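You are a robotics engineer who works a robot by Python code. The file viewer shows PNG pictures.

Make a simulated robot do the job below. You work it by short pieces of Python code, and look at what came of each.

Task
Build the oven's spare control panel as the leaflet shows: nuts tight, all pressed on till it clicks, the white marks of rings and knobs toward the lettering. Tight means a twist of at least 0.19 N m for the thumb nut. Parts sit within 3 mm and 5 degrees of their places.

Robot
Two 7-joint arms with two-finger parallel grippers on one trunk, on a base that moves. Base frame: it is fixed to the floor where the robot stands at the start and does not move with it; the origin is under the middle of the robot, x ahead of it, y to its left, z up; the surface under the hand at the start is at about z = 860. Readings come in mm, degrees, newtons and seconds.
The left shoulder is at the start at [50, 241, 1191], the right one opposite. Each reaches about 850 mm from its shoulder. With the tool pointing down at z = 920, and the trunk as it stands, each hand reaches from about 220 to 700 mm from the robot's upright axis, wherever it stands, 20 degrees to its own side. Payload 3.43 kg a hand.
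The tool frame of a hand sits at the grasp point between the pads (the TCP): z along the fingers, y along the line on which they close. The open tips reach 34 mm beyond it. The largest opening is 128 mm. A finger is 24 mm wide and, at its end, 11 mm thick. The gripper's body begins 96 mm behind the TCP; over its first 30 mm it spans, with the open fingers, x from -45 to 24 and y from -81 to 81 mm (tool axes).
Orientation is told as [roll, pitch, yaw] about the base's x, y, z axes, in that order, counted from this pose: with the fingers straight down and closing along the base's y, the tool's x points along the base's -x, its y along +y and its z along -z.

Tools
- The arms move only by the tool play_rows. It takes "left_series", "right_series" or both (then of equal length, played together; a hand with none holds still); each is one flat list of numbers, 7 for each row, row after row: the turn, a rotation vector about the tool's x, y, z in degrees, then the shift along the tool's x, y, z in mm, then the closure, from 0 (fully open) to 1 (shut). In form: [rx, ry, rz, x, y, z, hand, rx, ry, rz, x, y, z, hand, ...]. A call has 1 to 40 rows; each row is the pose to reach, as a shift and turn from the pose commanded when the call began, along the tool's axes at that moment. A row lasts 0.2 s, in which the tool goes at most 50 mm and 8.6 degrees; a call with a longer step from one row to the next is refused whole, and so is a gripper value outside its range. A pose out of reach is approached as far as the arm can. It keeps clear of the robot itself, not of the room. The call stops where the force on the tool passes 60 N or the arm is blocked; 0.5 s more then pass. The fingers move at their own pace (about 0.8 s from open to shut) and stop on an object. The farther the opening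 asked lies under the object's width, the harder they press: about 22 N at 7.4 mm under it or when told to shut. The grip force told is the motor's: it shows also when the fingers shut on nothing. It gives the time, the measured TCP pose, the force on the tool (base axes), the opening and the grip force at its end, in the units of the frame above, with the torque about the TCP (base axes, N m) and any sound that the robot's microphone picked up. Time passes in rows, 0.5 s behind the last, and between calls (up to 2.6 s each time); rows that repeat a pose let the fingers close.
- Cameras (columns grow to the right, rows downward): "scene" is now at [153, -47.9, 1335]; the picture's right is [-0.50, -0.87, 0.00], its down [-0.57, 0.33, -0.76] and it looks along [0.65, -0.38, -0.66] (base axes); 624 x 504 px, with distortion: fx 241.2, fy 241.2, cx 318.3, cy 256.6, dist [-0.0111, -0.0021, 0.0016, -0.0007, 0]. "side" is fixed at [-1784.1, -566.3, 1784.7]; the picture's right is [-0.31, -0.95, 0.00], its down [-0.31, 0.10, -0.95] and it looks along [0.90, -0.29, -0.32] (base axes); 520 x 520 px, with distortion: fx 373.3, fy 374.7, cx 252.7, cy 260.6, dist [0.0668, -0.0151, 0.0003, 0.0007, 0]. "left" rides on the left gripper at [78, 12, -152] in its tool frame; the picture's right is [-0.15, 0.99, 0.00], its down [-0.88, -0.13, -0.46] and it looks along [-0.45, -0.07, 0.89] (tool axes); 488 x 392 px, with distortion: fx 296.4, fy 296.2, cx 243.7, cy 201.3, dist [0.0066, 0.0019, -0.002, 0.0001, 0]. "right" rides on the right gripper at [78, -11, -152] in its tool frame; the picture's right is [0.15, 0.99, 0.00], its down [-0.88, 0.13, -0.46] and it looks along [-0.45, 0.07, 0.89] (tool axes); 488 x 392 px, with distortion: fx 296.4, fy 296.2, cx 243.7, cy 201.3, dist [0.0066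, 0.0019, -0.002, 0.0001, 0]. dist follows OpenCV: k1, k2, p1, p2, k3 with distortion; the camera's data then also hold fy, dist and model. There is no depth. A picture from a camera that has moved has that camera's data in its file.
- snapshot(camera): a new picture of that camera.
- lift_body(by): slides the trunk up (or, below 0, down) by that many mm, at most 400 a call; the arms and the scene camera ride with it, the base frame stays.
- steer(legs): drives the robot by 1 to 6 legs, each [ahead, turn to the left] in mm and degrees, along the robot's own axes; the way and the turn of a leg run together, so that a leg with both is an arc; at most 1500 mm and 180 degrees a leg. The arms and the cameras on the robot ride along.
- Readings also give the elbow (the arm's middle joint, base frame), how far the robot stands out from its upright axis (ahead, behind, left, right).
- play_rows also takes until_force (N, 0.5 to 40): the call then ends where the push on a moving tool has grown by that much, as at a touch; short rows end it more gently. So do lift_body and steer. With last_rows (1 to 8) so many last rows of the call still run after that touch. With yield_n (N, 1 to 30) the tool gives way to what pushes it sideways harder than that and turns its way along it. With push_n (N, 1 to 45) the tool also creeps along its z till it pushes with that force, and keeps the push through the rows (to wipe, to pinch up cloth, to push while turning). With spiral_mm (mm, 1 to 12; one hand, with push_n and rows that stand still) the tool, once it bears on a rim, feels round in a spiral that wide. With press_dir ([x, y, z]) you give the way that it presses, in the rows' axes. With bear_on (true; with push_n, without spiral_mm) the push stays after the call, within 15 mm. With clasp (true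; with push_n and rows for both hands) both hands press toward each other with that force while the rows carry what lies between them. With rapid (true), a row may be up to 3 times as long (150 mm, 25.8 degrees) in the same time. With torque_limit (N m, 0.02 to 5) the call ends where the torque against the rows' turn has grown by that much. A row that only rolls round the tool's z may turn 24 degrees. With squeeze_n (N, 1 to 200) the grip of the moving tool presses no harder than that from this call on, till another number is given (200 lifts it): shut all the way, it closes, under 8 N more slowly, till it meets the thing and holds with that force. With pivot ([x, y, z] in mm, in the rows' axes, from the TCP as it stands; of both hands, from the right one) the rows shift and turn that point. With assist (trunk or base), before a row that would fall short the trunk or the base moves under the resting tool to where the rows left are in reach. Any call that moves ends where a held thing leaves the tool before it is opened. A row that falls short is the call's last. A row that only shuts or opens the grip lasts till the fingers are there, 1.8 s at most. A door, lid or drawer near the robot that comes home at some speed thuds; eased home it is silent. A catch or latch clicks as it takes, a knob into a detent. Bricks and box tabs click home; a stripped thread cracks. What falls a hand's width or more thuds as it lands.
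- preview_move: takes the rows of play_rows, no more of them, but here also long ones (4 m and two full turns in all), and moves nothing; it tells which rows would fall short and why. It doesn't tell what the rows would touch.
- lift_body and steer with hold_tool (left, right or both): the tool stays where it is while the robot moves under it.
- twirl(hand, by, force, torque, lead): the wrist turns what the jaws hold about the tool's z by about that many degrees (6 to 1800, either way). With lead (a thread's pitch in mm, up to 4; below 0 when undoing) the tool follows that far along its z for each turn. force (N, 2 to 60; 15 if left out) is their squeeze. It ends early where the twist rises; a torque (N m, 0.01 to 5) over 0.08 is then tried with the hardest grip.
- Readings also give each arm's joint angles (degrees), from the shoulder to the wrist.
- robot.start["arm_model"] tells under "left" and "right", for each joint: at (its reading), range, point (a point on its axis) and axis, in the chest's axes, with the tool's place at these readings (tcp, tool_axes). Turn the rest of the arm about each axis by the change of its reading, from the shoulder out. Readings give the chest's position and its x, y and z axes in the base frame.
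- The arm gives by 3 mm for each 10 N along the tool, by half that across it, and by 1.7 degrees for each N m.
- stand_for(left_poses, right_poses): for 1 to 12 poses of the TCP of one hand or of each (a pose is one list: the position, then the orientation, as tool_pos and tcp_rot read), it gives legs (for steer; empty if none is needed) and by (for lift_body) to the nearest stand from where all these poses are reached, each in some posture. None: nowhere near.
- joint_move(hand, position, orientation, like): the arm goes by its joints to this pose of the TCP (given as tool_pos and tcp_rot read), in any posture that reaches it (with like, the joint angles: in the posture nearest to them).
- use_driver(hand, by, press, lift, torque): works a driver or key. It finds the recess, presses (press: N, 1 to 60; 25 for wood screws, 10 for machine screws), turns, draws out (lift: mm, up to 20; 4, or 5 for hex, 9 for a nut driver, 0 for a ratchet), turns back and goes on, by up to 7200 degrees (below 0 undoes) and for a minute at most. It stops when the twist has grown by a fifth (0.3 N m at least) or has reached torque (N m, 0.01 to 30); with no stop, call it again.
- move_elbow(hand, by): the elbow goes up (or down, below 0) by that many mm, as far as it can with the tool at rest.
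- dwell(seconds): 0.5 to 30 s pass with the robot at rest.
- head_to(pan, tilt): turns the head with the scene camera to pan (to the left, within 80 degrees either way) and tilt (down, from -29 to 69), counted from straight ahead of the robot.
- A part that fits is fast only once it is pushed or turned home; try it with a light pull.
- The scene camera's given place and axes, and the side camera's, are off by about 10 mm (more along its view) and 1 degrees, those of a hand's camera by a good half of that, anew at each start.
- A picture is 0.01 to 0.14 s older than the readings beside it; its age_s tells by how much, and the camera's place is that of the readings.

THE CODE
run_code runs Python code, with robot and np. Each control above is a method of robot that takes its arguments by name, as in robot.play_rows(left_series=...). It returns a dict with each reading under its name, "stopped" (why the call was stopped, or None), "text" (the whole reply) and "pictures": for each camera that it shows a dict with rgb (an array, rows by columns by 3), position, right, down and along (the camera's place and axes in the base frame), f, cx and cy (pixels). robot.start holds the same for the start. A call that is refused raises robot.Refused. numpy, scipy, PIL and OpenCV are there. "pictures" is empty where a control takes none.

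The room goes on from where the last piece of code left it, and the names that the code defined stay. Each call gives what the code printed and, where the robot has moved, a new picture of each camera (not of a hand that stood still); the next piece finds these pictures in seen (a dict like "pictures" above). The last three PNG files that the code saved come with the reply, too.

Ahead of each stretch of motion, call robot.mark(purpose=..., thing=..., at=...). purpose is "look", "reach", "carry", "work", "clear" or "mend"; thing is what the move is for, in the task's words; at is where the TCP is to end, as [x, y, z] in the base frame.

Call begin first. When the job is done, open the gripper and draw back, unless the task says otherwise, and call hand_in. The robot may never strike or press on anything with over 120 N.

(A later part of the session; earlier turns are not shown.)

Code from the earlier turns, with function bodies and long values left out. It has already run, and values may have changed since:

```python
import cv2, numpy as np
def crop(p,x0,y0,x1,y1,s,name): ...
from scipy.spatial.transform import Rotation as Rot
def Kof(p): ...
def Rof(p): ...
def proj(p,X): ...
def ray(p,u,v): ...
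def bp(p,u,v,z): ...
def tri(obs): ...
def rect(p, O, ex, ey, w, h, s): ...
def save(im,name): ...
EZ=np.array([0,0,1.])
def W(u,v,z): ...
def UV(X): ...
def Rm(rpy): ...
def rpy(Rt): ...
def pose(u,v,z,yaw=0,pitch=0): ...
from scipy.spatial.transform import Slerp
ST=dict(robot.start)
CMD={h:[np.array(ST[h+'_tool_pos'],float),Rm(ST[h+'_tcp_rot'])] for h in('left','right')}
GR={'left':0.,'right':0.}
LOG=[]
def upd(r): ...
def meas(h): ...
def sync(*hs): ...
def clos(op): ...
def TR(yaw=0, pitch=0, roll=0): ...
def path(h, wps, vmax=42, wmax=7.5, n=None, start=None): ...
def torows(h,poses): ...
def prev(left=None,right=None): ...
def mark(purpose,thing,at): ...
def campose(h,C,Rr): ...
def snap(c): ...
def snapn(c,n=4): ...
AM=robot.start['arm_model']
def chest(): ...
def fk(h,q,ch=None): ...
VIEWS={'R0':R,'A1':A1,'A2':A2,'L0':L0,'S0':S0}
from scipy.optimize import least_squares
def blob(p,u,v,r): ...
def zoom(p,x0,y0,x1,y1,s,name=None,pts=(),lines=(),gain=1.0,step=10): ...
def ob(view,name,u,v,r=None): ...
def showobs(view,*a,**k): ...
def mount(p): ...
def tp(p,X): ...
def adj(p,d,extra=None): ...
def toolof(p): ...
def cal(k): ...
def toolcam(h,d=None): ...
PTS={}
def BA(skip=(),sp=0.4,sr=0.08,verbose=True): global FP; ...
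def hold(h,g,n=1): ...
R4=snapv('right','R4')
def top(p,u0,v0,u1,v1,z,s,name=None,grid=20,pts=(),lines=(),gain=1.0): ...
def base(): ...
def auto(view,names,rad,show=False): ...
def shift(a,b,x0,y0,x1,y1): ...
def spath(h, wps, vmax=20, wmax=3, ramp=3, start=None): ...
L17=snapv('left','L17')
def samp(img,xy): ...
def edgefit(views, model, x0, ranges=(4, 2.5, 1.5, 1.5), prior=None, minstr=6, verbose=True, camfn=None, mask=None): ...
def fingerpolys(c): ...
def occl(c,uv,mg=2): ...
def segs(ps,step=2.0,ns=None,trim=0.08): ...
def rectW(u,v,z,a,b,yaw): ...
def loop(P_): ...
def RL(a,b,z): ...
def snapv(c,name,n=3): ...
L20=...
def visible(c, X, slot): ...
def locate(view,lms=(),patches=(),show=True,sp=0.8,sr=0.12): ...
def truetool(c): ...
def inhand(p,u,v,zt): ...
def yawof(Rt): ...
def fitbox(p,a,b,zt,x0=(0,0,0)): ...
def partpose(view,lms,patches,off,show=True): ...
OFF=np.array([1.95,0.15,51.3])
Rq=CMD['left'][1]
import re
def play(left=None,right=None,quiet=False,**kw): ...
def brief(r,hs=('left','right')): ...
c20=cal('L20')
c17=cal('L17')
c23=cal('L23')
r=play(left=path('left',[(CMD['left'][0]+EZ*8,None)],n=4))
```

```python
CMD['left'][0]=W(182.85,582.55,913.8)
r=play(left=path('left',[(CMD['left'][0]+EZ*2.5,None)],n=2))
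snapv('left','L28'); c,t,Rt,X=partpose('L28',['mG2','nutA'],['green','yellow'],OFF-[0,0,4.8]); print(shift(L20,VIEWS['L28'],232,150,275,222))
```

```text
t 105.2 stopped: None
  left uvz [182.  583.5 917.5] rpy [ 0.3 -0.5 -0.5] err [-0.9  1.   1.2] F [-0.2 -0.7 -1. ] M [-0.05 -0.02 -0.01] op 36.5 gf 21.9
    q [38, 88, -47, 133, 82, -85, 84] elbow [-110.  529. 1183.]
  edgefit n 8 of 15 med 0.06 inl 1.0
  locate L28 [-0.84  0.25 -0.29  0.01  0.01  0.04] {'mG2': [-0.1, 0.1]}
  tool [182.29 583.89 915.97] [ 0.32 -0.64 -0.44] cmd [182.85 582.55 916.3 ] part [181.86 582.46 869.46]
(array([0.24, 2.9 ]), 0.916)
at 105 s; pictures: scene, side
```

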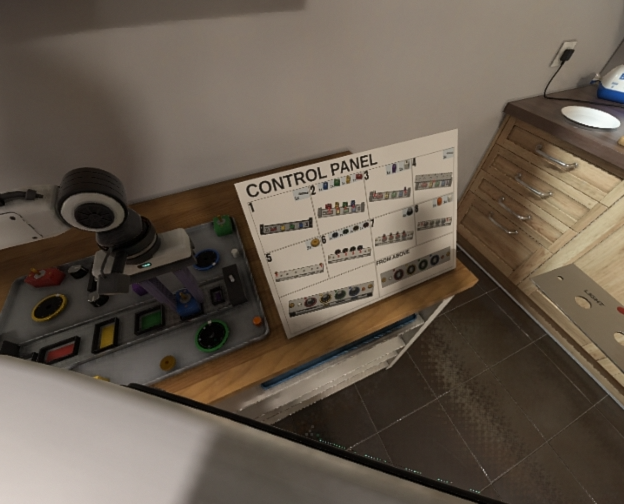

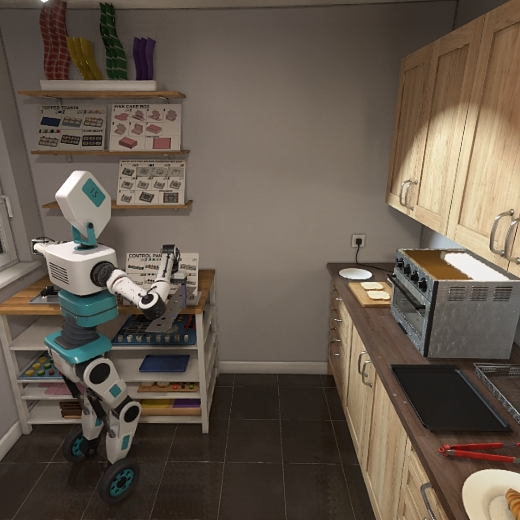

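```python
r=play(left=path('left',[(W(182.7,582.4,913.2),None)],n=2),quiet=True)
mark('clear','blue switch',W(183,585,960))
r=play(left=hold('left',clos(47),1),quiet=True)
mark('reach','green switch',W(287.8,787.2,914))
r=play(left=spath('left',[(W(183,585,958),None,clos(48)),(W(240,700,972),TR(-50),clos(58)),(W(286,784,960),TR(-96.4),clos(58)),(W(287.8,787.2,935),None),(W(287.8,787.2,914.2),None)],vmax=40,wmax=8,ramp=2))
snapv('left','L29')
c=cal('L29'); top(c,230,730,340,840,892.6,7.5,'a.png',grid=10,gain=1.4,pts=[UV(c['tool'][0]),UV(PTS['gs1'])]);
```

```text
t 110.8 stopped: None
  left uvz [287.4 787.9 913.6] rpy [  0.2   0.4 -96.4] err [-0.4  0.7 -0.6] F [-0.5  0.8 -0.1] M [-0.02 -0.01  0.  ] op 57.6 gf 0.1
    q [61, 51, -51, 76, 68, -100, -40] elbow [  52.  607. 1108.]
at 111 s; pictures: scene, left, side, a.png
```

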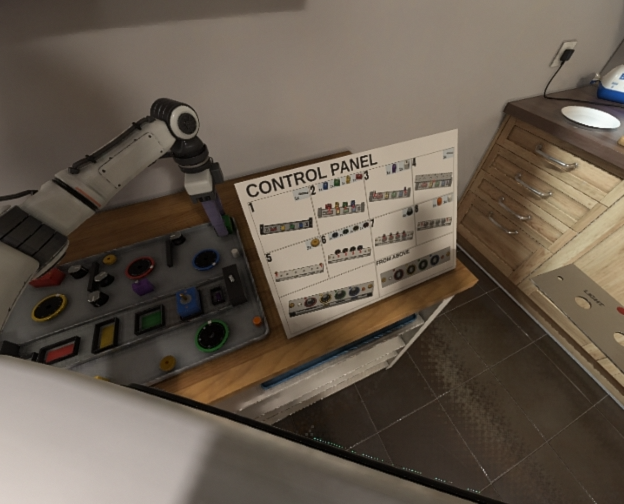

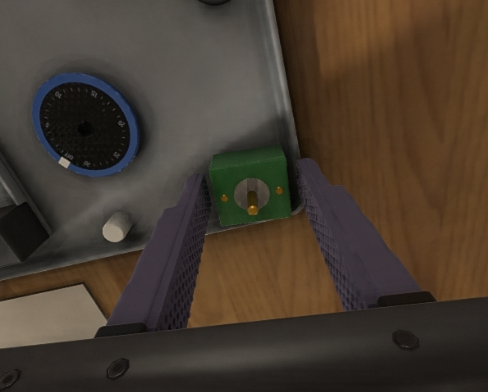

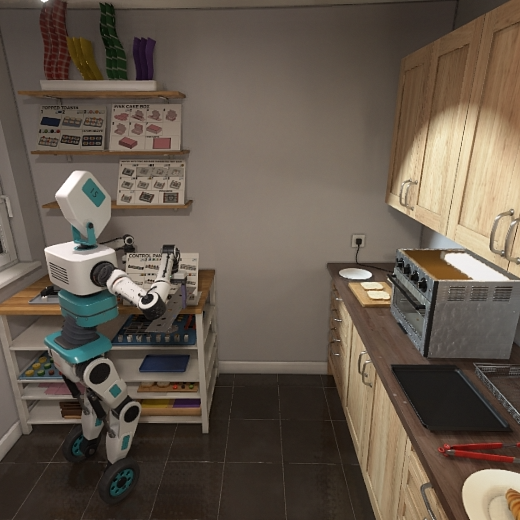

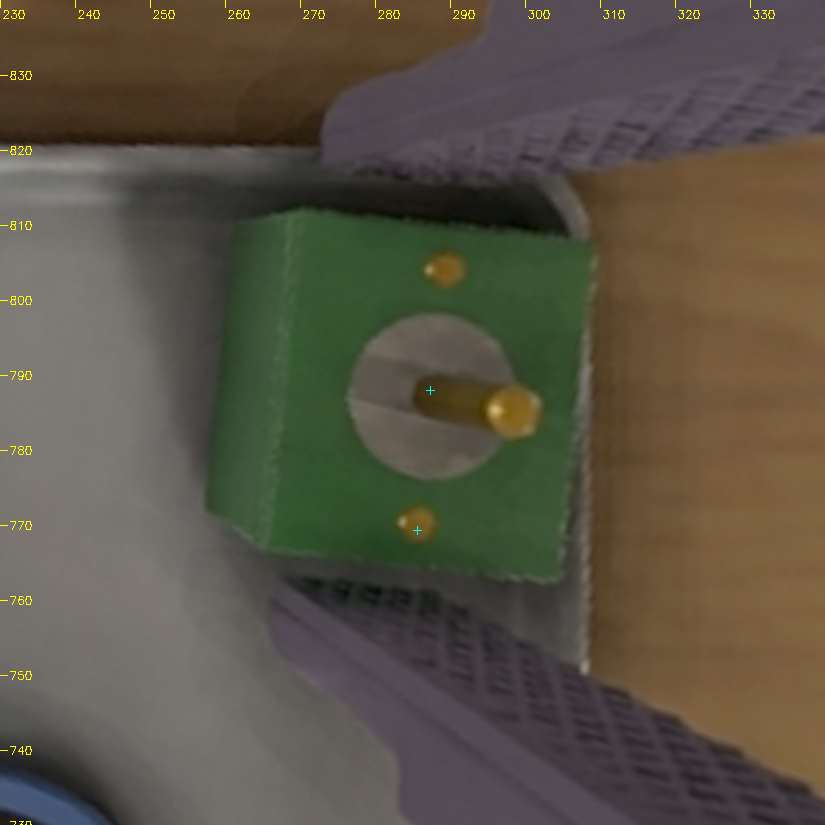

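```python
def discfit(p,zt,x0=(0,0),r=11):
    tc=toolcam(p['cam']); tc['rgb']=p['rgb']; tc['op']=None; th=np.linspace(0,2*np.pi,48,endpoint=False)
    return edgefit([tc],lambda x,vi:(np.c_[x[0]+x[2]*np.cos(th),x[1]+x[2]*np.sin(th),th*0+zt],np.c_[-np.sin(th),np.cos(th),th*0]),list(x0)+[r],ranges=(4,2,1.5),prior=lambda x:[(x[2]-r)*2])
def gripswitch(name,ztop=892.7):
    r=play(left=hold('left',1.0,1),squeeze_n=200,quiet=True)
    p=snapv('left',name); zs=[meas('left')[0][2],p['fk'][0][2],toolof(p)[0][2],CMD['left'][0][2]]
    zt=np.mean(zs)-ztop; x=discfit(p,zt); print('op',ST['left_opening'],'z',np.round(zs,1),'disc',np.round(x,2))
    return np.array([x[0],x[1],zt+30])
OFF=gripswitch('L30')
Rq=TR(-0.62); tgt=RL(41,-4.5,884)-Rq@OFF
if 42<ST['left_opening']<48:
    mark('carry','green switch',tgt-EZ*17)
    r=play(left=spath('left',[(W(286,785,945),None),(W(200,690,966),TR(-45)),(tgt+W(4,6,22),Rq),(tgt+EZ*6,None)],vmax=38,wmax=7,ramp=2)+[(tgt+EZ*3,Rq,1.),(tgt+EZ*1,Rq,1.),(tgt,Rq,1.)])
    snapv('left','L31'); c,t,Rt,X=partpose('L31',['mG2','nutA','bulb'],['red','yellow'],OFF); print('need',np.round(UV(RL(41,-4.5,884)-X),2), discfit(VIEWS['L31'],OFF[2]-30))
    zoom(VIEWS['L31'],60,40,440,300,3.8,name='a.png',gain=1.5);
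```

```text
edgefit n 44 of 48 med 0.1 inl 0.98
op 45.6 z [913.6 912.1 913.1 914.2] disc [-0.73  0.08 11.09]
t 116.3 stopped: None
  left uvz [102.3 580.4 934.7] rpy [ 0.4 -0.2 -0.6] err [ 1.9 -0.9  0.1] F [-0.4  0.3 -2. ] M [-0.03  0.02 -0.02] op 45.6 gf 22.0
    q [41, 111, -56, 136, 91, -70, 68] elbow [-152.  463. 1272.]
  edgefit n 15 of 20 med 0.12 inl 1.0
  locate L31 [-0.03 -0.5  -0.49 -0.08 -0.01 -0.06] {'mG2': [-0.0, 0.0], 'bulb': [-0.8, -1.1]}
  tool [101.03 581.94 935.13] [ 0.32 -0.21 -0.59] cmd [100.47 581.22 934.56] part [100.67 582.87 884.58]
  edgefit n 45 of 48 med 0.09 inl 1.0
need [-0.27 -0.91 -0.58] [-0.82226024  0.10340625 11.0745458 ]
at 116 s; pictures: scene, left, side, a.png
```

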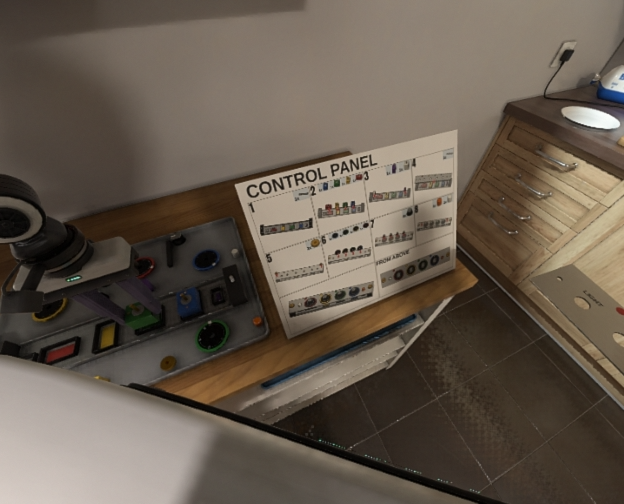

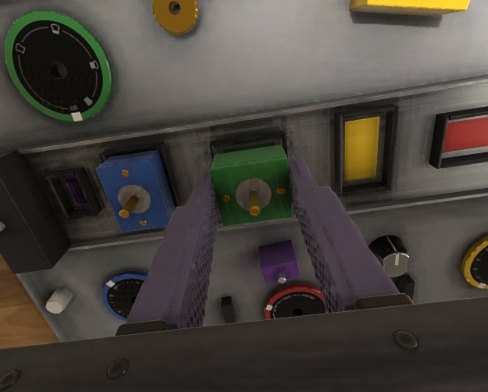

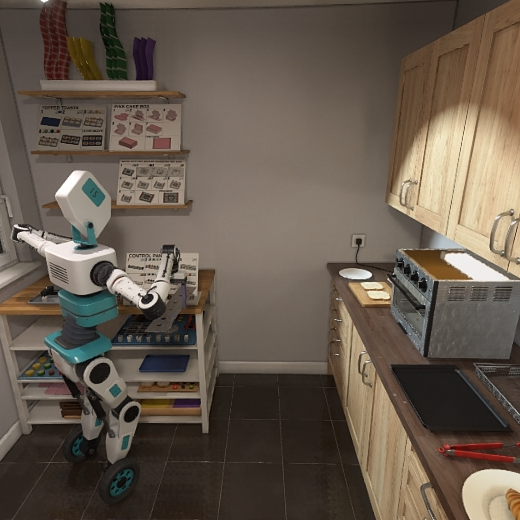

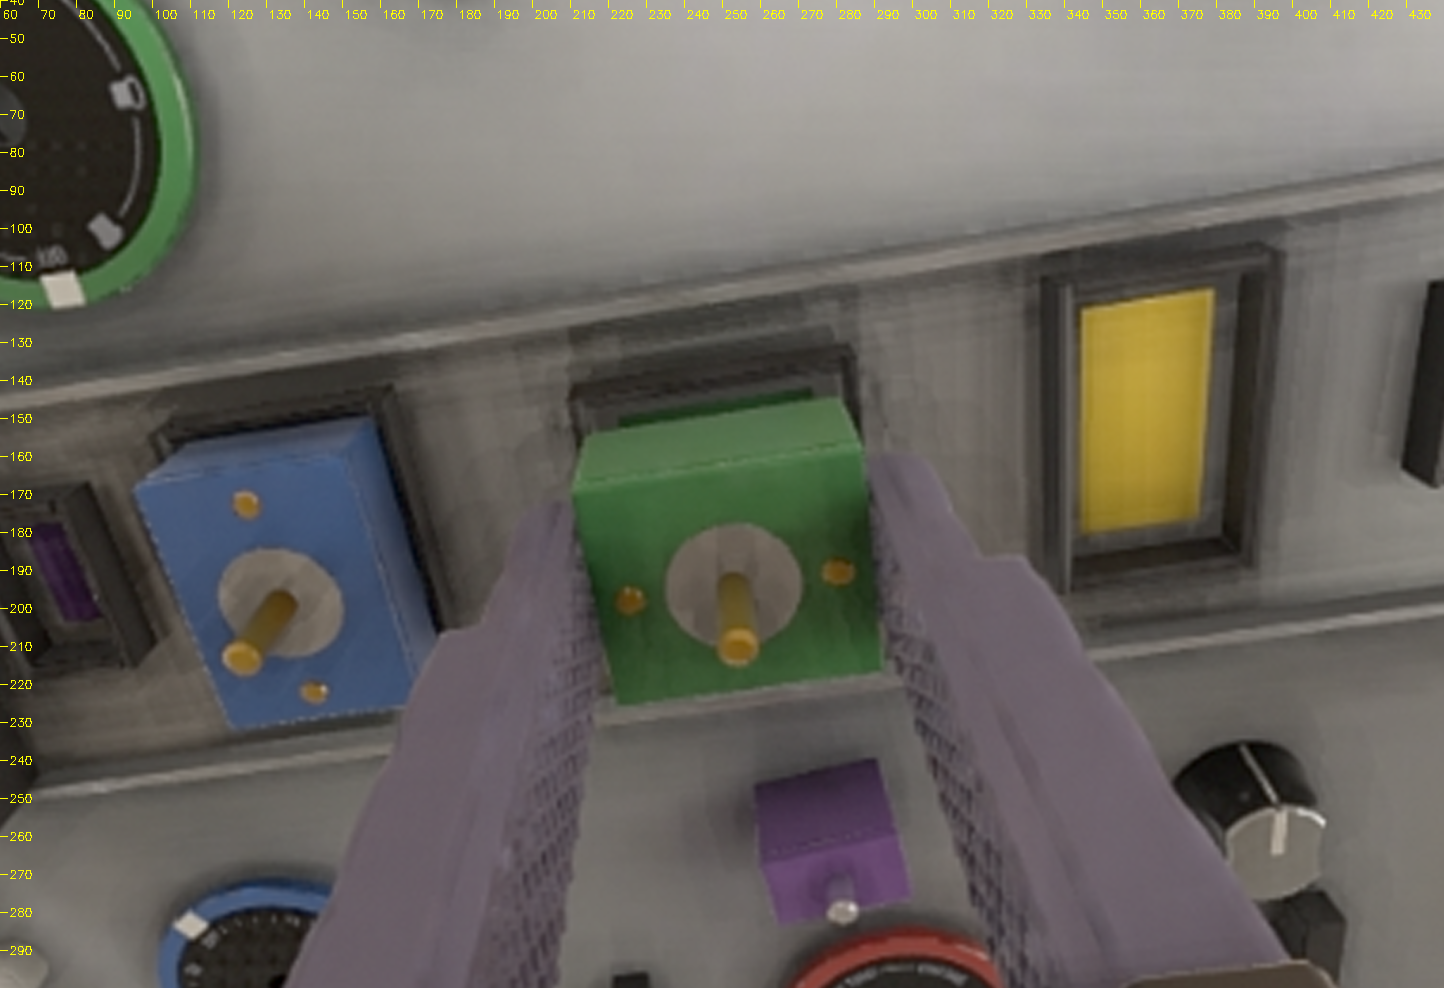

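```python
def insert(d,depth=20,f=6,v=3):
    p0=CMD['left'][0]+W(d[0],d[1],0)
    return play(left=path('left',[(p0-EZ*1.0,None),(p0-EZ*depth,None)],vmax=v),until_force=f)
mark('work','green switch',tgt-EZ*17)
r=insert((-0.15,-0.65))
snapv('left','L32'); c,t,Rt,X=partpose('L32',['mG2','nutA'],['red','yellow'],OFF)
p0=CMD['left'][0]
for nm,(u,v,yw) in dict(yellow=(-2.3,484,77.7),yellow2=(-2.3,484,-12.3),white=(-118,487,13),red=(-122,790,-15)).items():
    print(nm); prev(left=path('left',[(p0+EZ*45,None),(W(u,v,960),TR(yw)),(W(u,v,914),None)]))
```

```text
t 118.1 stopped: None
  left uvz [101.  579.9 918. ] rpy [ 0.4 -0.1 -0.7] err [ 0.7 -0.7  3.4] F [-0.7 -0.5  5. ] M [-0.1  -0.07 -0.02] op 45.6 gf 21.9
    q [39, 110, -59, 135, 88, -67, 69] elbow [-147.  466. 1271.]
  edgefit n 10 of 16 med 0.12 inl 1.0
  locate L32 [ 0.   -0.44  0.05 -0.03  0.01 -0.01] {'mG2': [0.0, -0.0]}
  tool [100.06 581.86 916.97] [ 0.27 -0.19 -0.62] cmd [100.32 580.57 914.56] part [ 99.76 582.77 866.41]
yellow
14 rows: left hand would fall short: row 8, 9, 10, 11, 12, 13, 14 (row 8: joint 4 at its end (1 is at the shoulder); short by 22.0 mm and 7.0 degrees; the last pose is in reach with the trunk moved by -150.0 mm; with assist the robot looks for a place from which the rows are in reach)
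yellow2
8 rows: left hand would fall short: row 5, 6, 7, 8 (row 5: joint 4 at its end (1 is at the shoulder); short by 45.0 mm and 3.0 degrees; the last pose is in reach with the trunk moved by -150.0 mm; with assist the robot looks for a place from which the rows are in reach)
white
11 rows: left hand would fall short: row 7, 8, 9, 10, 11 (row 7: joint 2 at its end (1 is at the shoulder); short by 12.0 mm and 0.0 degrees; another posture of the arm reaches the last pose; with assist the robot looks for a place from which the rows are in reach)
red
14 rows: every row is in reach
at 118 s; pictures: scene, left, side
```

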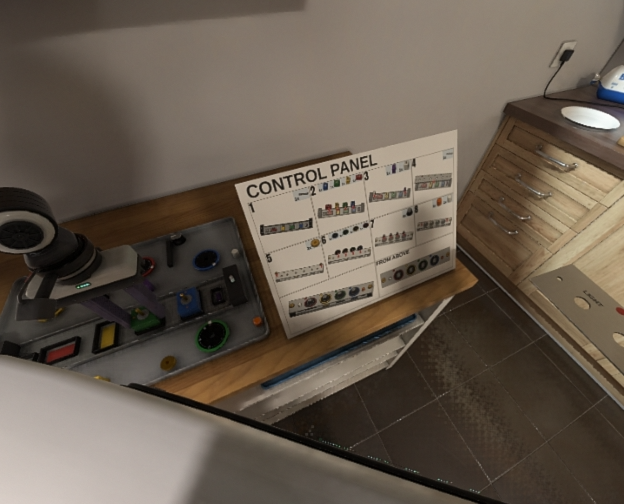

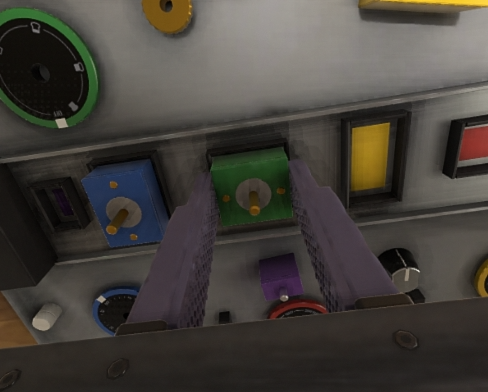

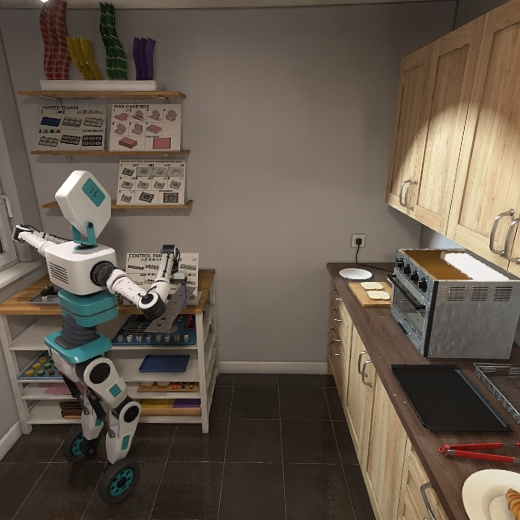

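```python
a=top(cal('L2'),-180,740,-20,840,892.7,6,grid=10,gain=1.4); b=top(cal('L0'),-180,740,-20,840,892.7,6,grid=10,gain=1.4)
save(np.vstack([a,b]),'a.png')
top(cal('L17'),50,635,130,700,892.7,10,'b.png',grid=10,gain=1.4);
```

```text
at 118 s; pictures: a.png, b.png
```

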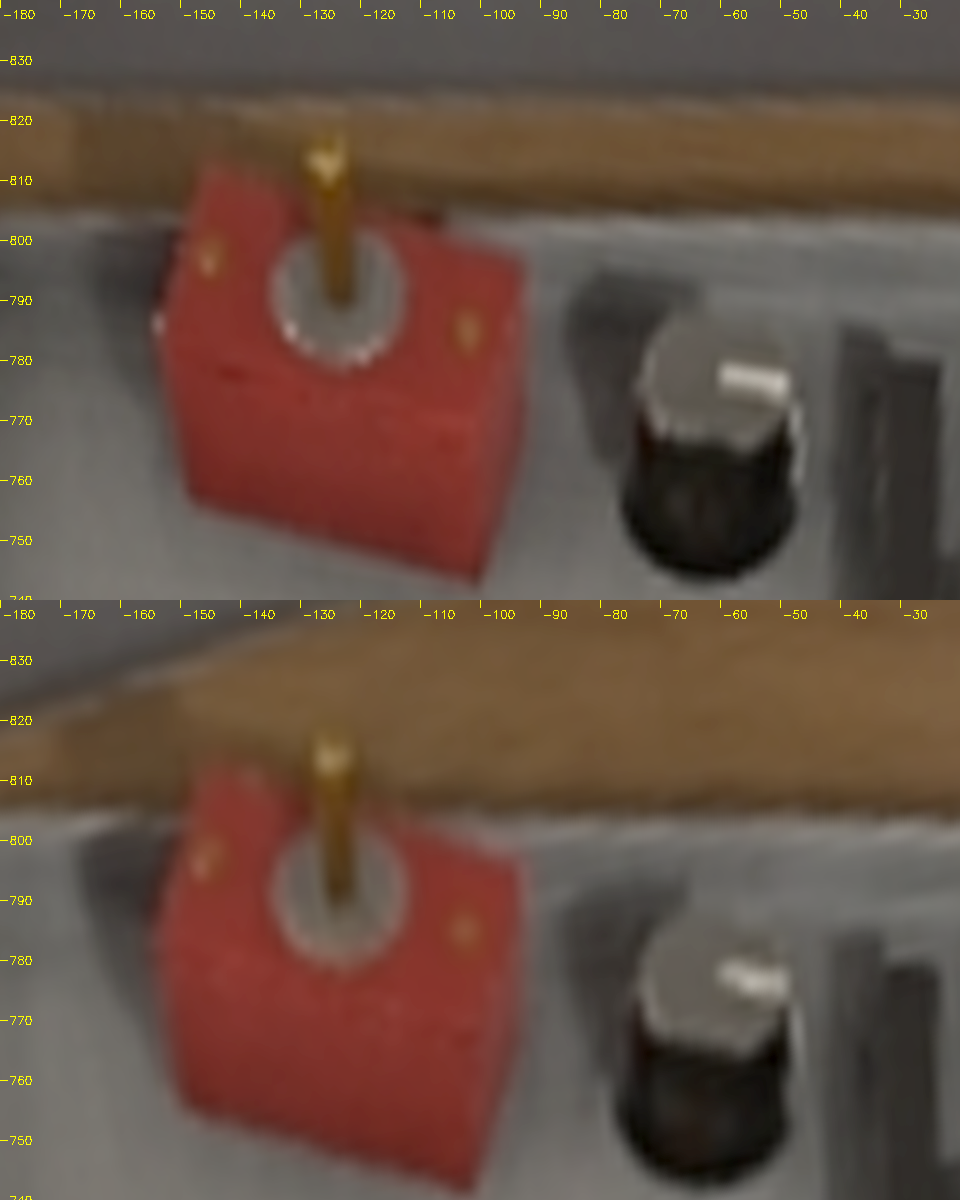

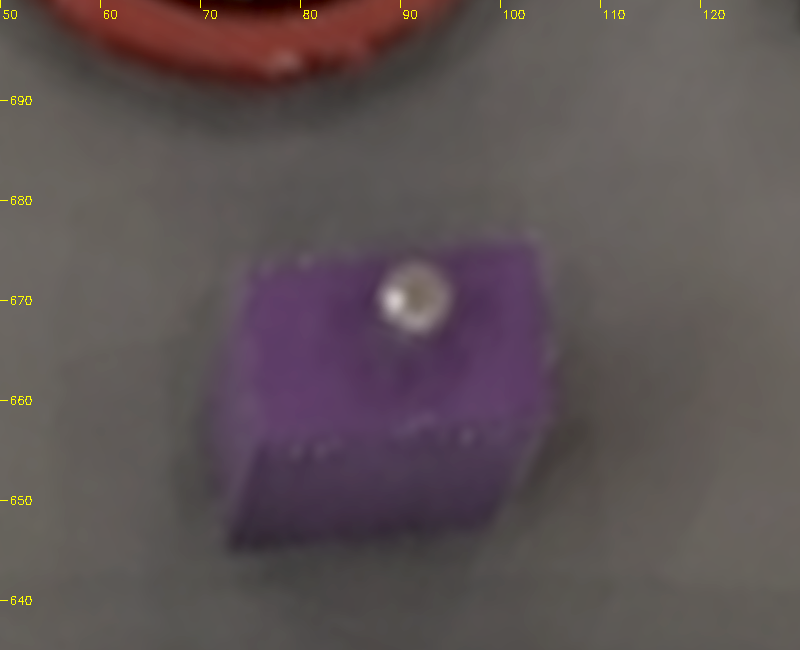

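```python
def release(op,thing,up=None):
    p0=CMD['left'][0].copy(); p0[2]=max(p0[2],meas('left')[0][2]-0.8)
    mark('clear',thing,p0+EZ*40)
    return play(left=[(p0,CMD['left'][1],clos(op))],quiet=True)
release(56,'green switch')
mark('reach','red switch',W(-123.6,791,914))
r=play(left=spath('left',[(W(99,583,960),None,clos(58)),(W(-10,690,975),TR(-8),clos(66)),(W(-121,788,962),TR(-15),clos(66)),(W(-123.6,791,935),None),(W(-123.6,791,914.2),None)],vmax=40,wmax=8,ramp=2))
snapv('left','L33')
c=cal('L33'); top(c,-180,740,-40,840,892.7,7.5,'a.png',grid=10,gain=1.4,pts=[UV(c['tool'][0])]);
```

```text
Traceback (most recent call last):
  File "code57", line 8, in <module>
    r=play(left=spath('left',[(W(99,583,960),None,clos(58)),(W(-10,690,975),TR(-8),clos(66)),(W(-121,788,962),TR(-15),clos(66)),(W(-123.6,791,935),None),(W(-123.6,791,914.2),None)],vmax=40,wmax=8,ramp=2))
  File "code49", line 10, in play
    r=upd(robot.play_rows(**a,**kw)); LOG.append(r)
          ~~~~~~~~~~~~~~~^^^^^^^^^^
Refused: row 5 steps farther than a row can; nothing moved
at 119 s; pictures: scene, left, side
```

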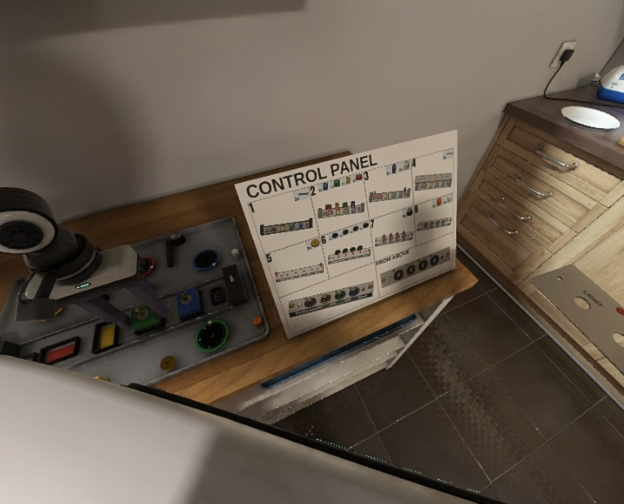

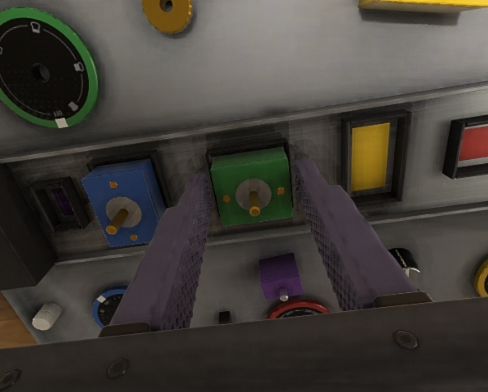

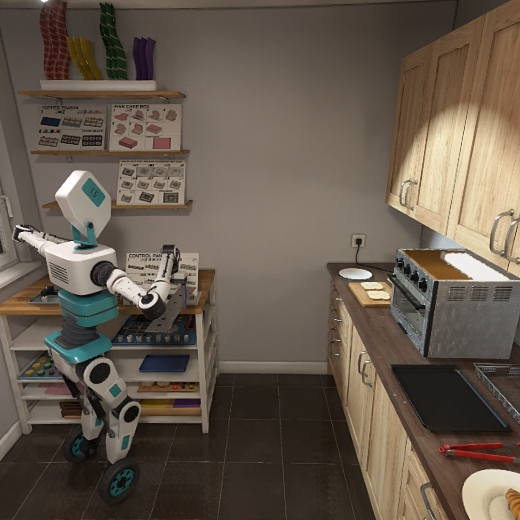

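```python
def spath(h,wps,vmax=38,wmax=7.5,ramp=2,start=None,tail=0):
    fine=path(h,wps,vmax=vmax/12,wmax=wmax/12,start=start); p0,R0_=start or CMD[h]
    fine=[(p0,R0_,GR[h])]+fine
    ps=np.array([f[0] for f in fine]); rs=Rot.from_matrix([f[1] for f in fine]); gs=np.array([f[2] for f in fine])
    cst=np.maximum(np.linalg.norm(np.diff(ps,axis=0),axis=1)/vmax,np.degrees((rs[:-1].inv()*rs[1:]).magnitude())/wmax)+1e-6
    t=np.r_[0,np.cumsum(cst)]; T=t[-1]
    N=int(np.ceil(T+ramp)); w=np.ones(N)
    for i in range(min(ramp,N//2)): w[i]=w[-1-i]=(i+1)/(ramp+1)
    if tail: w=np.r_[w,w[-1]*0.45**np.arange(1,tail+1)]
    s=np.clip(np.cumsum(w)/w.sum()*T,0,T); rr=Slerp(t,rs)(s).as_matrix()
    return [(np.array([np.interp(x,t,ps[:,k]) for k in range(3)]),rr[i],float(np.interp(x,t,gs))) for i,x in enumerate(s)]
r=play(left=spath('left',[(W(99,583,960),None,clos(58)),(W(-10,690,975),TR(-8),clos(66)),(W(-121,788,962),TR(-15),clos(66)),(W(-123.6,791,935),None),(W(-123.6,791,914.2),None)],tail=1))
snapv('left','L33')
c=cal('L33'); top(c,-180,740,-40,840,892.7,7.5,'a.png',grid=10,gain=1.4,pts=[UV(c['tool'][0])]);
```

```text
t 122.2 stopped: None
  left uvz [-124.4  790.7  915.8] rpy [  0.5  -0.5 -14.8] err [-0.8 -0.3  1.6] F [-0.2  0.7  0.2] M [ 0.   -0.03  0.  ] op 65.9 gf 0.1
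    q [41, 100, -62, 67, 104, -74, -8] elbow [-137.  500. 1226.]
at 122 s; pictures: scene, left, side, a.png
```

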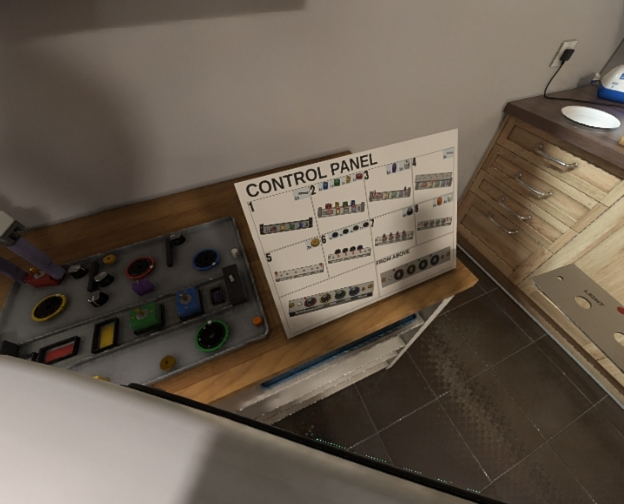

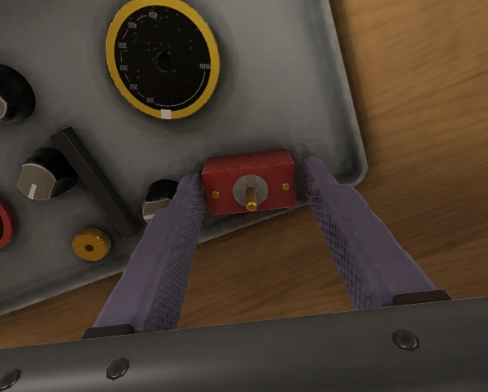

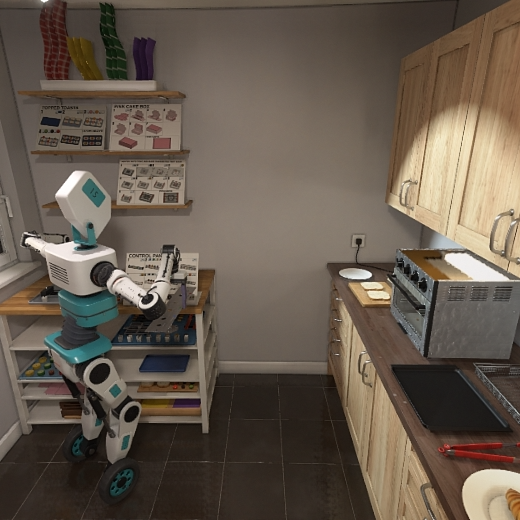

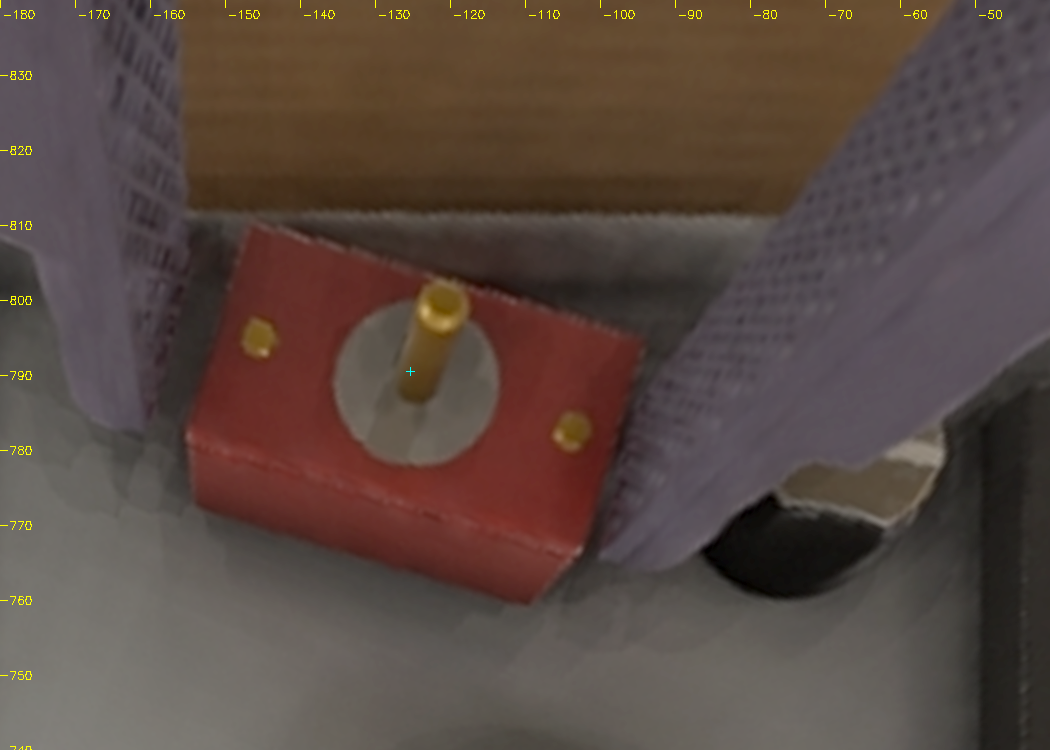

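```python
OFF=gripswitch('L34')
Rq=TR(-0.62); tgt=RL(-123,-4.5,884)-Rq@OFF
if 52<ST['left_opening']<58:
    mark('carry','red switch',tgt-EZ*17)
    pp=spath('left',[(W(-123,789,942),None),(W(-100,700,960),TR(-8)),(tgt+W(-2,6,18),Rq),(tgt,None)],vmax=34,tail=2)
    if 'every row' in prev(left=pp)['text']:
        r=play(left=pp)
        snapv('left','L35'); c,t,Rt,X=partpose('L35',['mY','ys1','ys2','wpin'],['white','yellow'],OFF); print('need',np.round(UV(RL(-123,-4.5,884)-X),2), discfit(VIEWS['L35'],OFF[2]-30))
        zoom(VIEWS['L35'],60,0,488,300,3.4,name='a.png',gain=1.5);
```

```text
edgefit n 46 of 48 med 0.14 inl 0.96
op 55.7 z [916.  916.6 914.8 914.2] disc [ 1.51  0.19 11.  ]
12 rows: every row is in reach
t 126.2 stopped: None
  left uvz [-62.8 584.5 939.3] rpy [ 0.3 -0.5 -0.7] err [ 0.6 -0.8  2.6] F [-0.6 -0.1 -0.6] M [-0.01 -0.01 -0.03] op 55.7 gf 21.7
    q [47, 134, -79, 124, 104, -56, 27] elbow [-159.  351. 1337.]
  edgefit n 22 of 24 med 0.08 inl 1.0
  locate L35 [ 0.77  0.03 -0.24 -0.12 -0.09  0.01] {'mY': [-0.2, -0.1], 'ys1': [-0.1, 0.3], 'ys2': [-0.0, 0.1]}
  tool [-63.31 586.57 938.87] [ 0.29 -0.5  -0.69] cmd [-63.38 585.24 936.72] part [-63.78 585.53 886.14]
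  edgefit n 46 of 48 med 0.17 inl 0.93
need [ 0.19 -1.8  -2.14] [ 1.45457362  0.28973598 11.05449342]
at 126 s; pictures: scene, left, side, a.png
```

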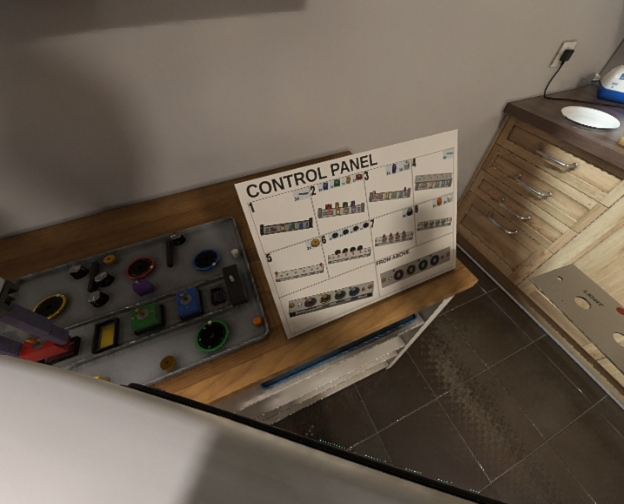

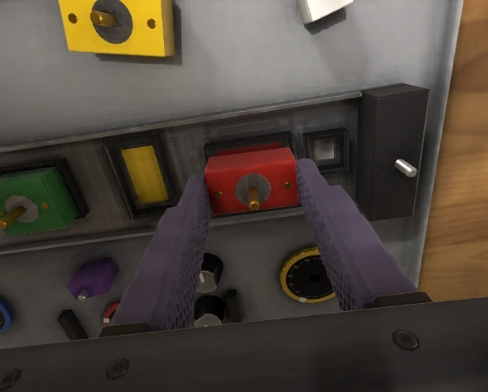

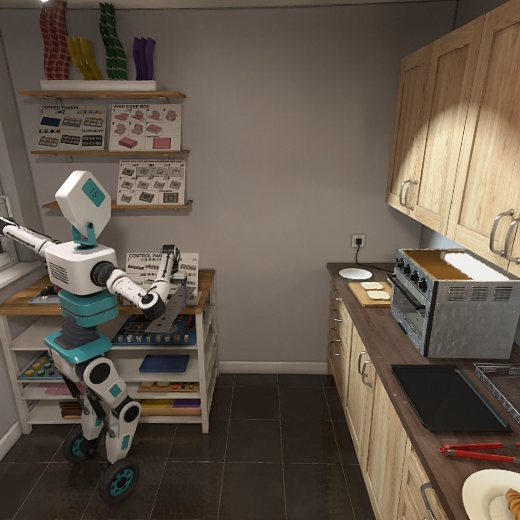

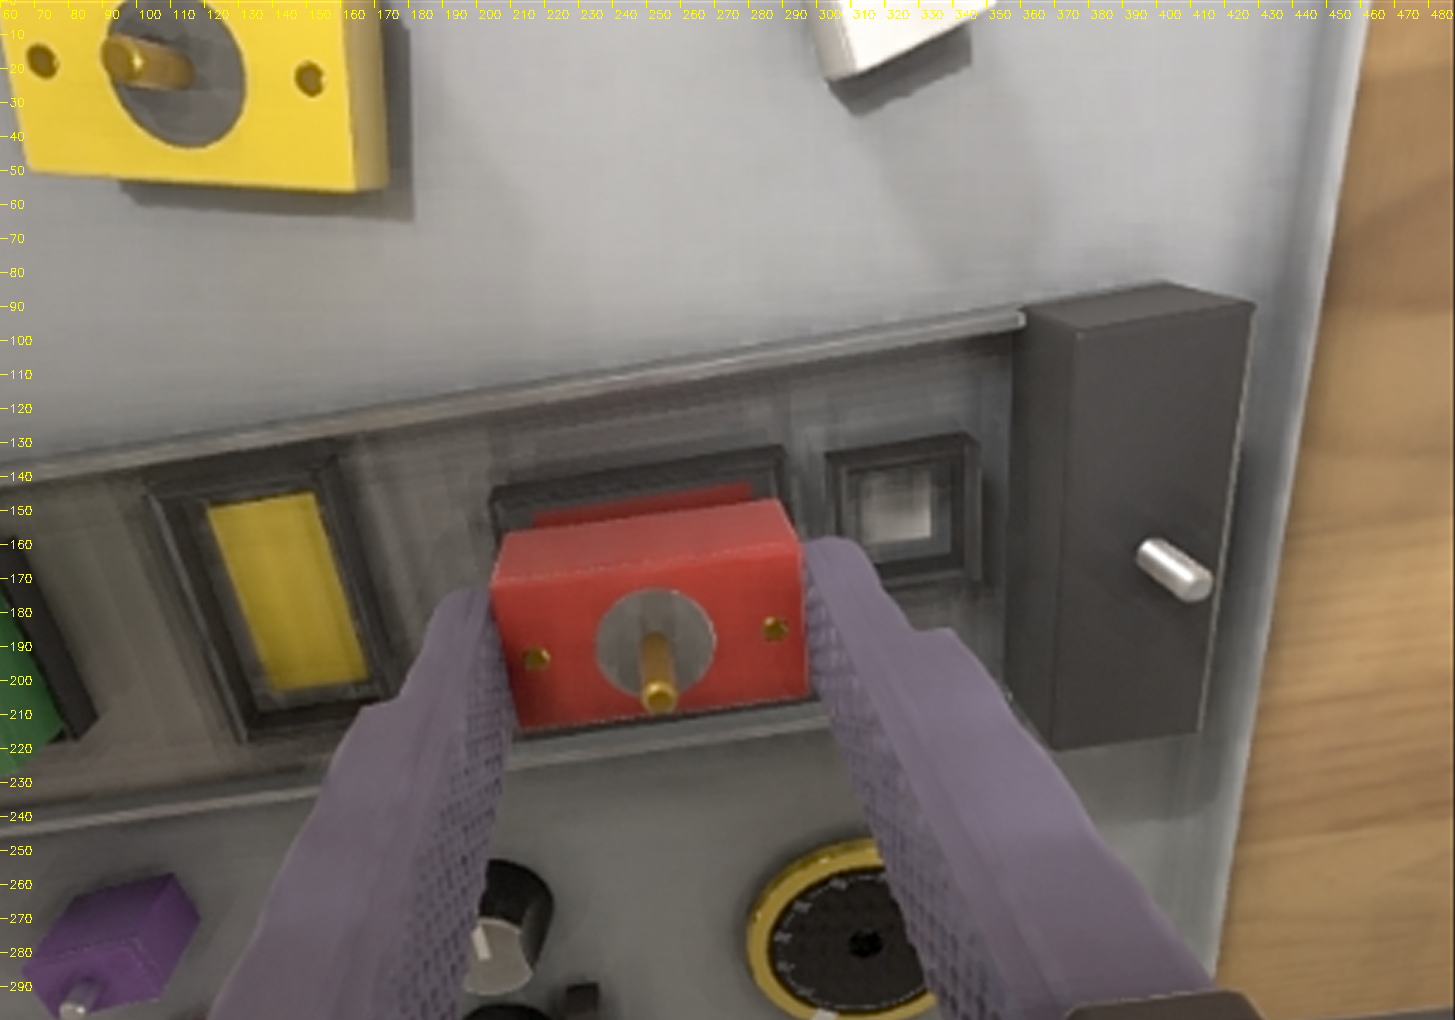

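```python
mark('work','red switch',tgt-EZ*17)
r=insert((0.15,-1.55),depth=22)
snapv('left','L36'); c,t,Rt,X=partpose('L36',['mY','ys1','ys2'],['white','yellow'],OFF)
```

```text
t 128.6 stopped: stopped in row 9 (left hand): the force on the tool changed by as much as was asked; the c
  left uvz [-61.4 583.2 920.4] rpy [ 0.4 -0.6 -0.8] err [ 1.8 -0.5  0. ] F [-1.2  0.7 -0.2] M [0.02 0.06 0.01] op 55.7 gf 22.2
    q [46, 132, -82, 124, 101, -53, 29] elbow [-164.  361. 1331.]
  edgefit n 14 of 20 med 0.12 inl 1.0
  locate L36 [-0.42 -0.04 -0.03 -0.04 -0.03  0.1 ] {'ys1': [-0.2, 0.2], 'ys2': [0.0, 0.0]}
  tool [-63.65 585.06 920.3 ] [ 0.36 -0.63 -0.59] cmd [-63.23 583.69 920.4 ] part [-64.19 584.13 867.57]
at 129 s; pictures: scene, left, side
```

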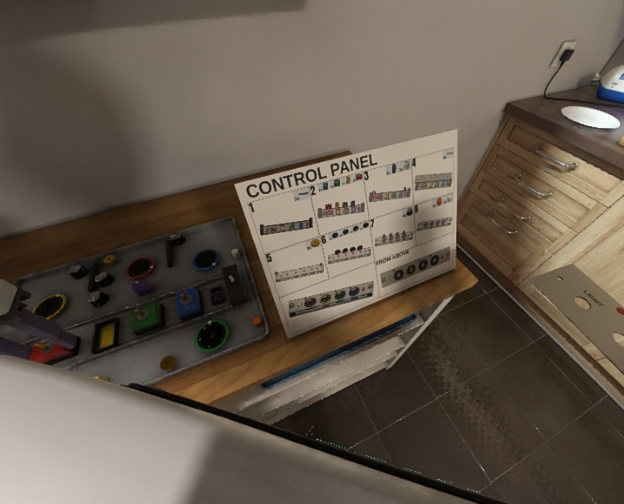

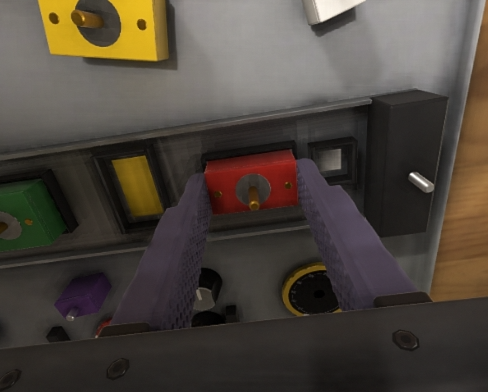

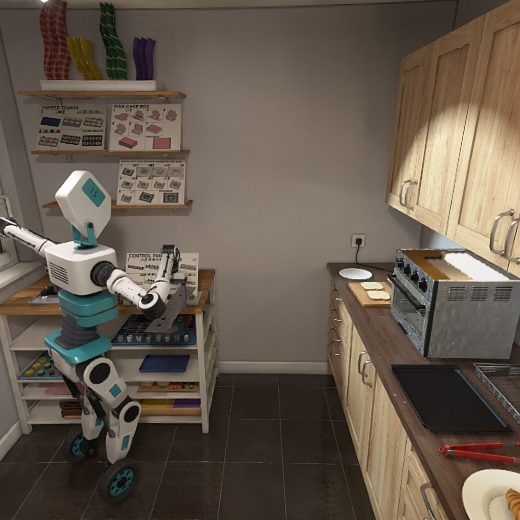

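```python
def ik(h,p,Rt,q0,w=0.02,fix=None):
    rg=np.array(AM[h]['range'],float); q0=np.array(q0,float)
    def res(q):
        a,b,pts=fk(h,q); out=[a-p,Rot.from_matrix(b@Rt.T).as_rotvec(degrees=True)*3,(q-q0)*w]
        if fix is not None: out.append([pts[3][2]-fix])
        return np.concatenate(out)
    s=least_squares(res,np.clip(q0,rg[:,0]+1,rg[:,1]-1),bounds=(rg[:,0]+.5,rg[:,1]-.5)); return s.x,np.linalg.norm(s.fun[:6])
def robot2w(x,y,z,yaw):
    X,Y,hd=ST['robot x, y, heading']; Rz=Rot.from_euler('z',hd,degrees=True).as_matrix()
    return np.array([X,Y,0])+Rz@[x,y,z],TR(hd+19.5+yaw)
def w2robot(P_):
    X,Y,hd=ST['robot x, y, heading']; Rz=Rot.from_euler('z',hd,degrees=True).as_matrix(); return (np.array(P_)-[X,Y,0])@Rz
pT,RT=robot2w(225,-415,1045,75)
q0=np.array(ST['right_joint angles'])
for q1 in (80,95,110):
    q,e=ik('right',pT,RT,[q1,100,28-q1,138,100,-105,-30]); print(np.round(q),round(e,2),np.round(w2robot(fk('right',q)[2][3])))
q,e=ik('right',pT,RT,[95,100,-67,138,100,-105,-30])
for s in np.linspace(0,1,9):
    a,b,pts=fk('right',q0+(q-q0)*s); cs=w2robot([a+b@[x,y,30] for x in(-236,236) for y in(-45,45)])
    print(round(s,2),np.round(w2robot(a)),np.round(rpy(b)[:2]),'z',np.round(cs[:,2].min()),np.round(cs[:,2].max()),'inner',np.round(cs[np.argmax(cs[:,1])]))
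```

```text
[  80.  112.  -62.  138.  107. -100.  -47.] 0.01 [ -44. -536. 1223.]
[  94.  110.  -72.  138.  105. -105.  -45.] 0.0 [ -35. -540. 1197.]
[ 109.  109.  -84.  138.  104. -110.  -44.] 0.0 [ -25. -542. 1173.]
0.0 [ 250. -390. 1057.] [-0. -0.] z 1027.0 1027.0 inner [ 423. -223. 1027.]
0.12 [ 263. -375. 1059.] [-1.  0.] z 1027.0 1032.0 inner [ 400. -179. 1027.]
0.25 [ 269. -370. 1063.] [-2.  2.] z 1021.0 1046.0 inner [ 373. -155. 1021.]
0.38 [ 271. -373. 1068.] [-4.  5.] z 1014.0 1063.0 inner [ 347. -150. 1014.]
0.5 [ 267. -384. 1072.] [-4.  8.] z 1007.0 1079.0 inner [ 324. -158. 1007.]
0.62 [ 258. -398. 1074.] [-3.  9.] z 1003.0 1086.0 inner [ 302. -171. 1003.]
0.75 [ 247. -411. 1071.] [-2.  9.] z 1003.0 1079.0 inner [ 282. -181. 1003.]
0.88 [ 234. -418. 1061.] [-1.  6.] z 1007.0 1055.0 inner [ 262. -184. 1007.]
1.0 [ 225. -415. 1045.] [0. 0.] z 1015.0 1015.0 inner [ 243. -175. 1015.]
at 129 s; pictures: none, as the robot has not moved
```

```python
release(66,'red switch')
mark('reach','yellow switch',W(-2.3,484,914))
pp=spath('left',[(W(-63,584,962),None,clos(66)),(W(-30,562,985),TR(20),clos(50))])
r=play(left=pp)
mark('carry','face plate (held aside until step 4)',pT)
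r=upd(robot.joint_move(hand='right',position=[float(x) for x in pT],orientation=[float(x) for x in rpy(RT)],like=[float(x) for x in q])); sync('right'); brief(r,['right'])
snapv('right','R6'); print(shift(R4,VIEWS['R6'],195,5,235,40),shift(R4,VIEWS['R6'],185,205,210,272))
```

```text
t 131.3 stopped: None
  left uvz [-29.8 561.  983.6] rpy [ 0.  -0.8 20.3] err [ 0.2 -1.  -1.4] F [0.5 0.5 0.3] M [-0.02 -0.02 -0.02] op 54.7 gf 0.1
    q [43, 142, -69, 132, 110, -58, 51] elbow [-144.  325. 1366.]
Traceback (most recent call last):
  File "code62", line 7, in <module>
    r=upd(robot.joint_move(hand='right',position=[float(x) for x in pT],orientation=[float(x) for x in rpy(RT)],like=[float(x) for x in q])); sync('right'); brief(r,['right'])
          ~~~~~~~~~~~~~~~~^^^^^^^^^^^^^^^^^^^^^^^^^^^^^^^^^^^^^^^^^^^^^^^^^^^^^^^^^^^^^^^^^^^^^^^^^^^^^^^^^^^^^^^^^^^^^^^^^^^^^^^^^^^^^^^^^
Refused: it found no way there; nothing moved
at 131 s; pictures: scene, left, side
```

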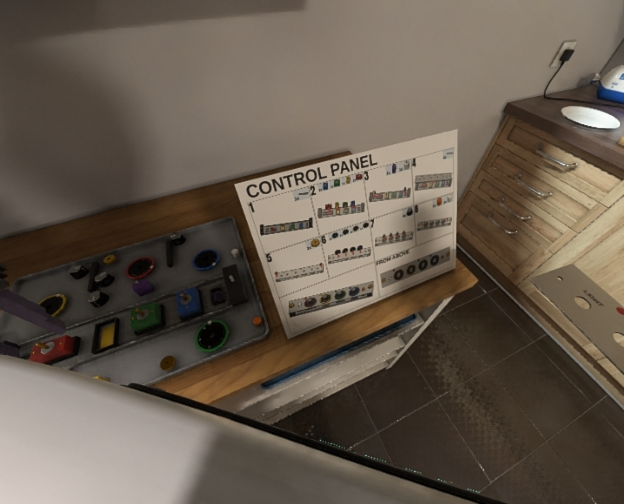

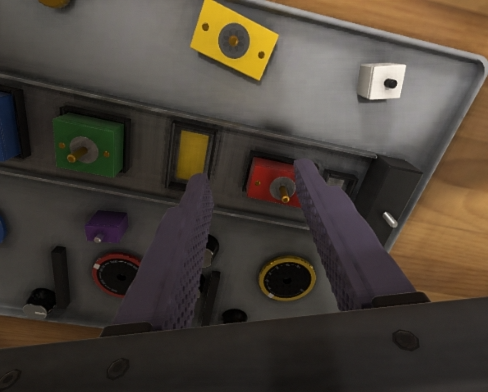

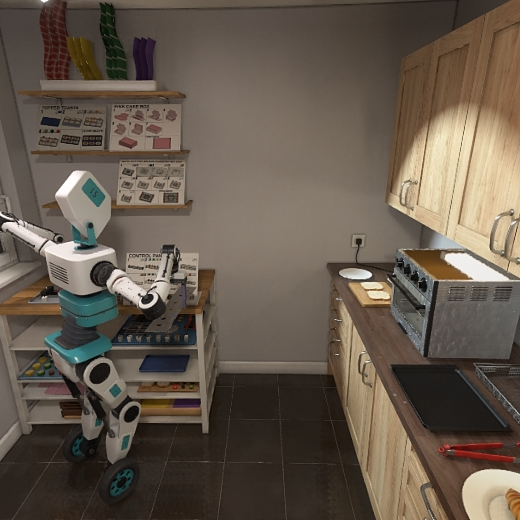

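```python
pT,RT=robot2w(240,-420,1045,75)
pp=spath('right',[(pT,RT)],wmax=6)
prev(right=pp)
# the later path to the rail, in robot axes (as seen from heading +15)
def fromH(u,v,z,yaw,h=15):
    d=np.array([u-266.6,v-122.4]); hr=np.radians(h); return robot2w(d@[-np.sin(hr),np.cos(hr)],d@[-np.cos(hr),-np.sin(hr)],z,yaw-h)
for h_ in (15,22):
    wp=[(pT,RT),fromH(330,440,1020,90,h_),fromH(90,470,1000,90,h_),fromH(59,587,975,89.4,h_),fromH(59,587,930,89.4,h_)]
    prev(right=spath('right',wp,vmax=45))
print(ST['right_joint angles'])
```

```text
9 rows: every row is in reach
24 rows: right hand would fall short: row 10, 11, 15, 16, 17, 18, 19, 20, 21, 22, 23, 24 (row 10: joint 4 at its end (1 is at the shoulder); short by 34.0 mm and 0.0 degrees; another posture of the arm reaches the last pose; with assist the robot looks for a place from which the rows are in reach)
23 rows: right hand would fall short: row 9, 10, 11, 12, 13 (row 9: joint 4 at its end (1 is at the shoulder); short by 21.0 mm and 1.0 degrees; another posture of the arm reaches the last pose; with assist the robot looks for a place from which the rows are in reach)
[-40.2, 79.2, 68.5, 136.1, 104.9, -115.0, 7.2]
at 131 s; pictures: scene, side
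```

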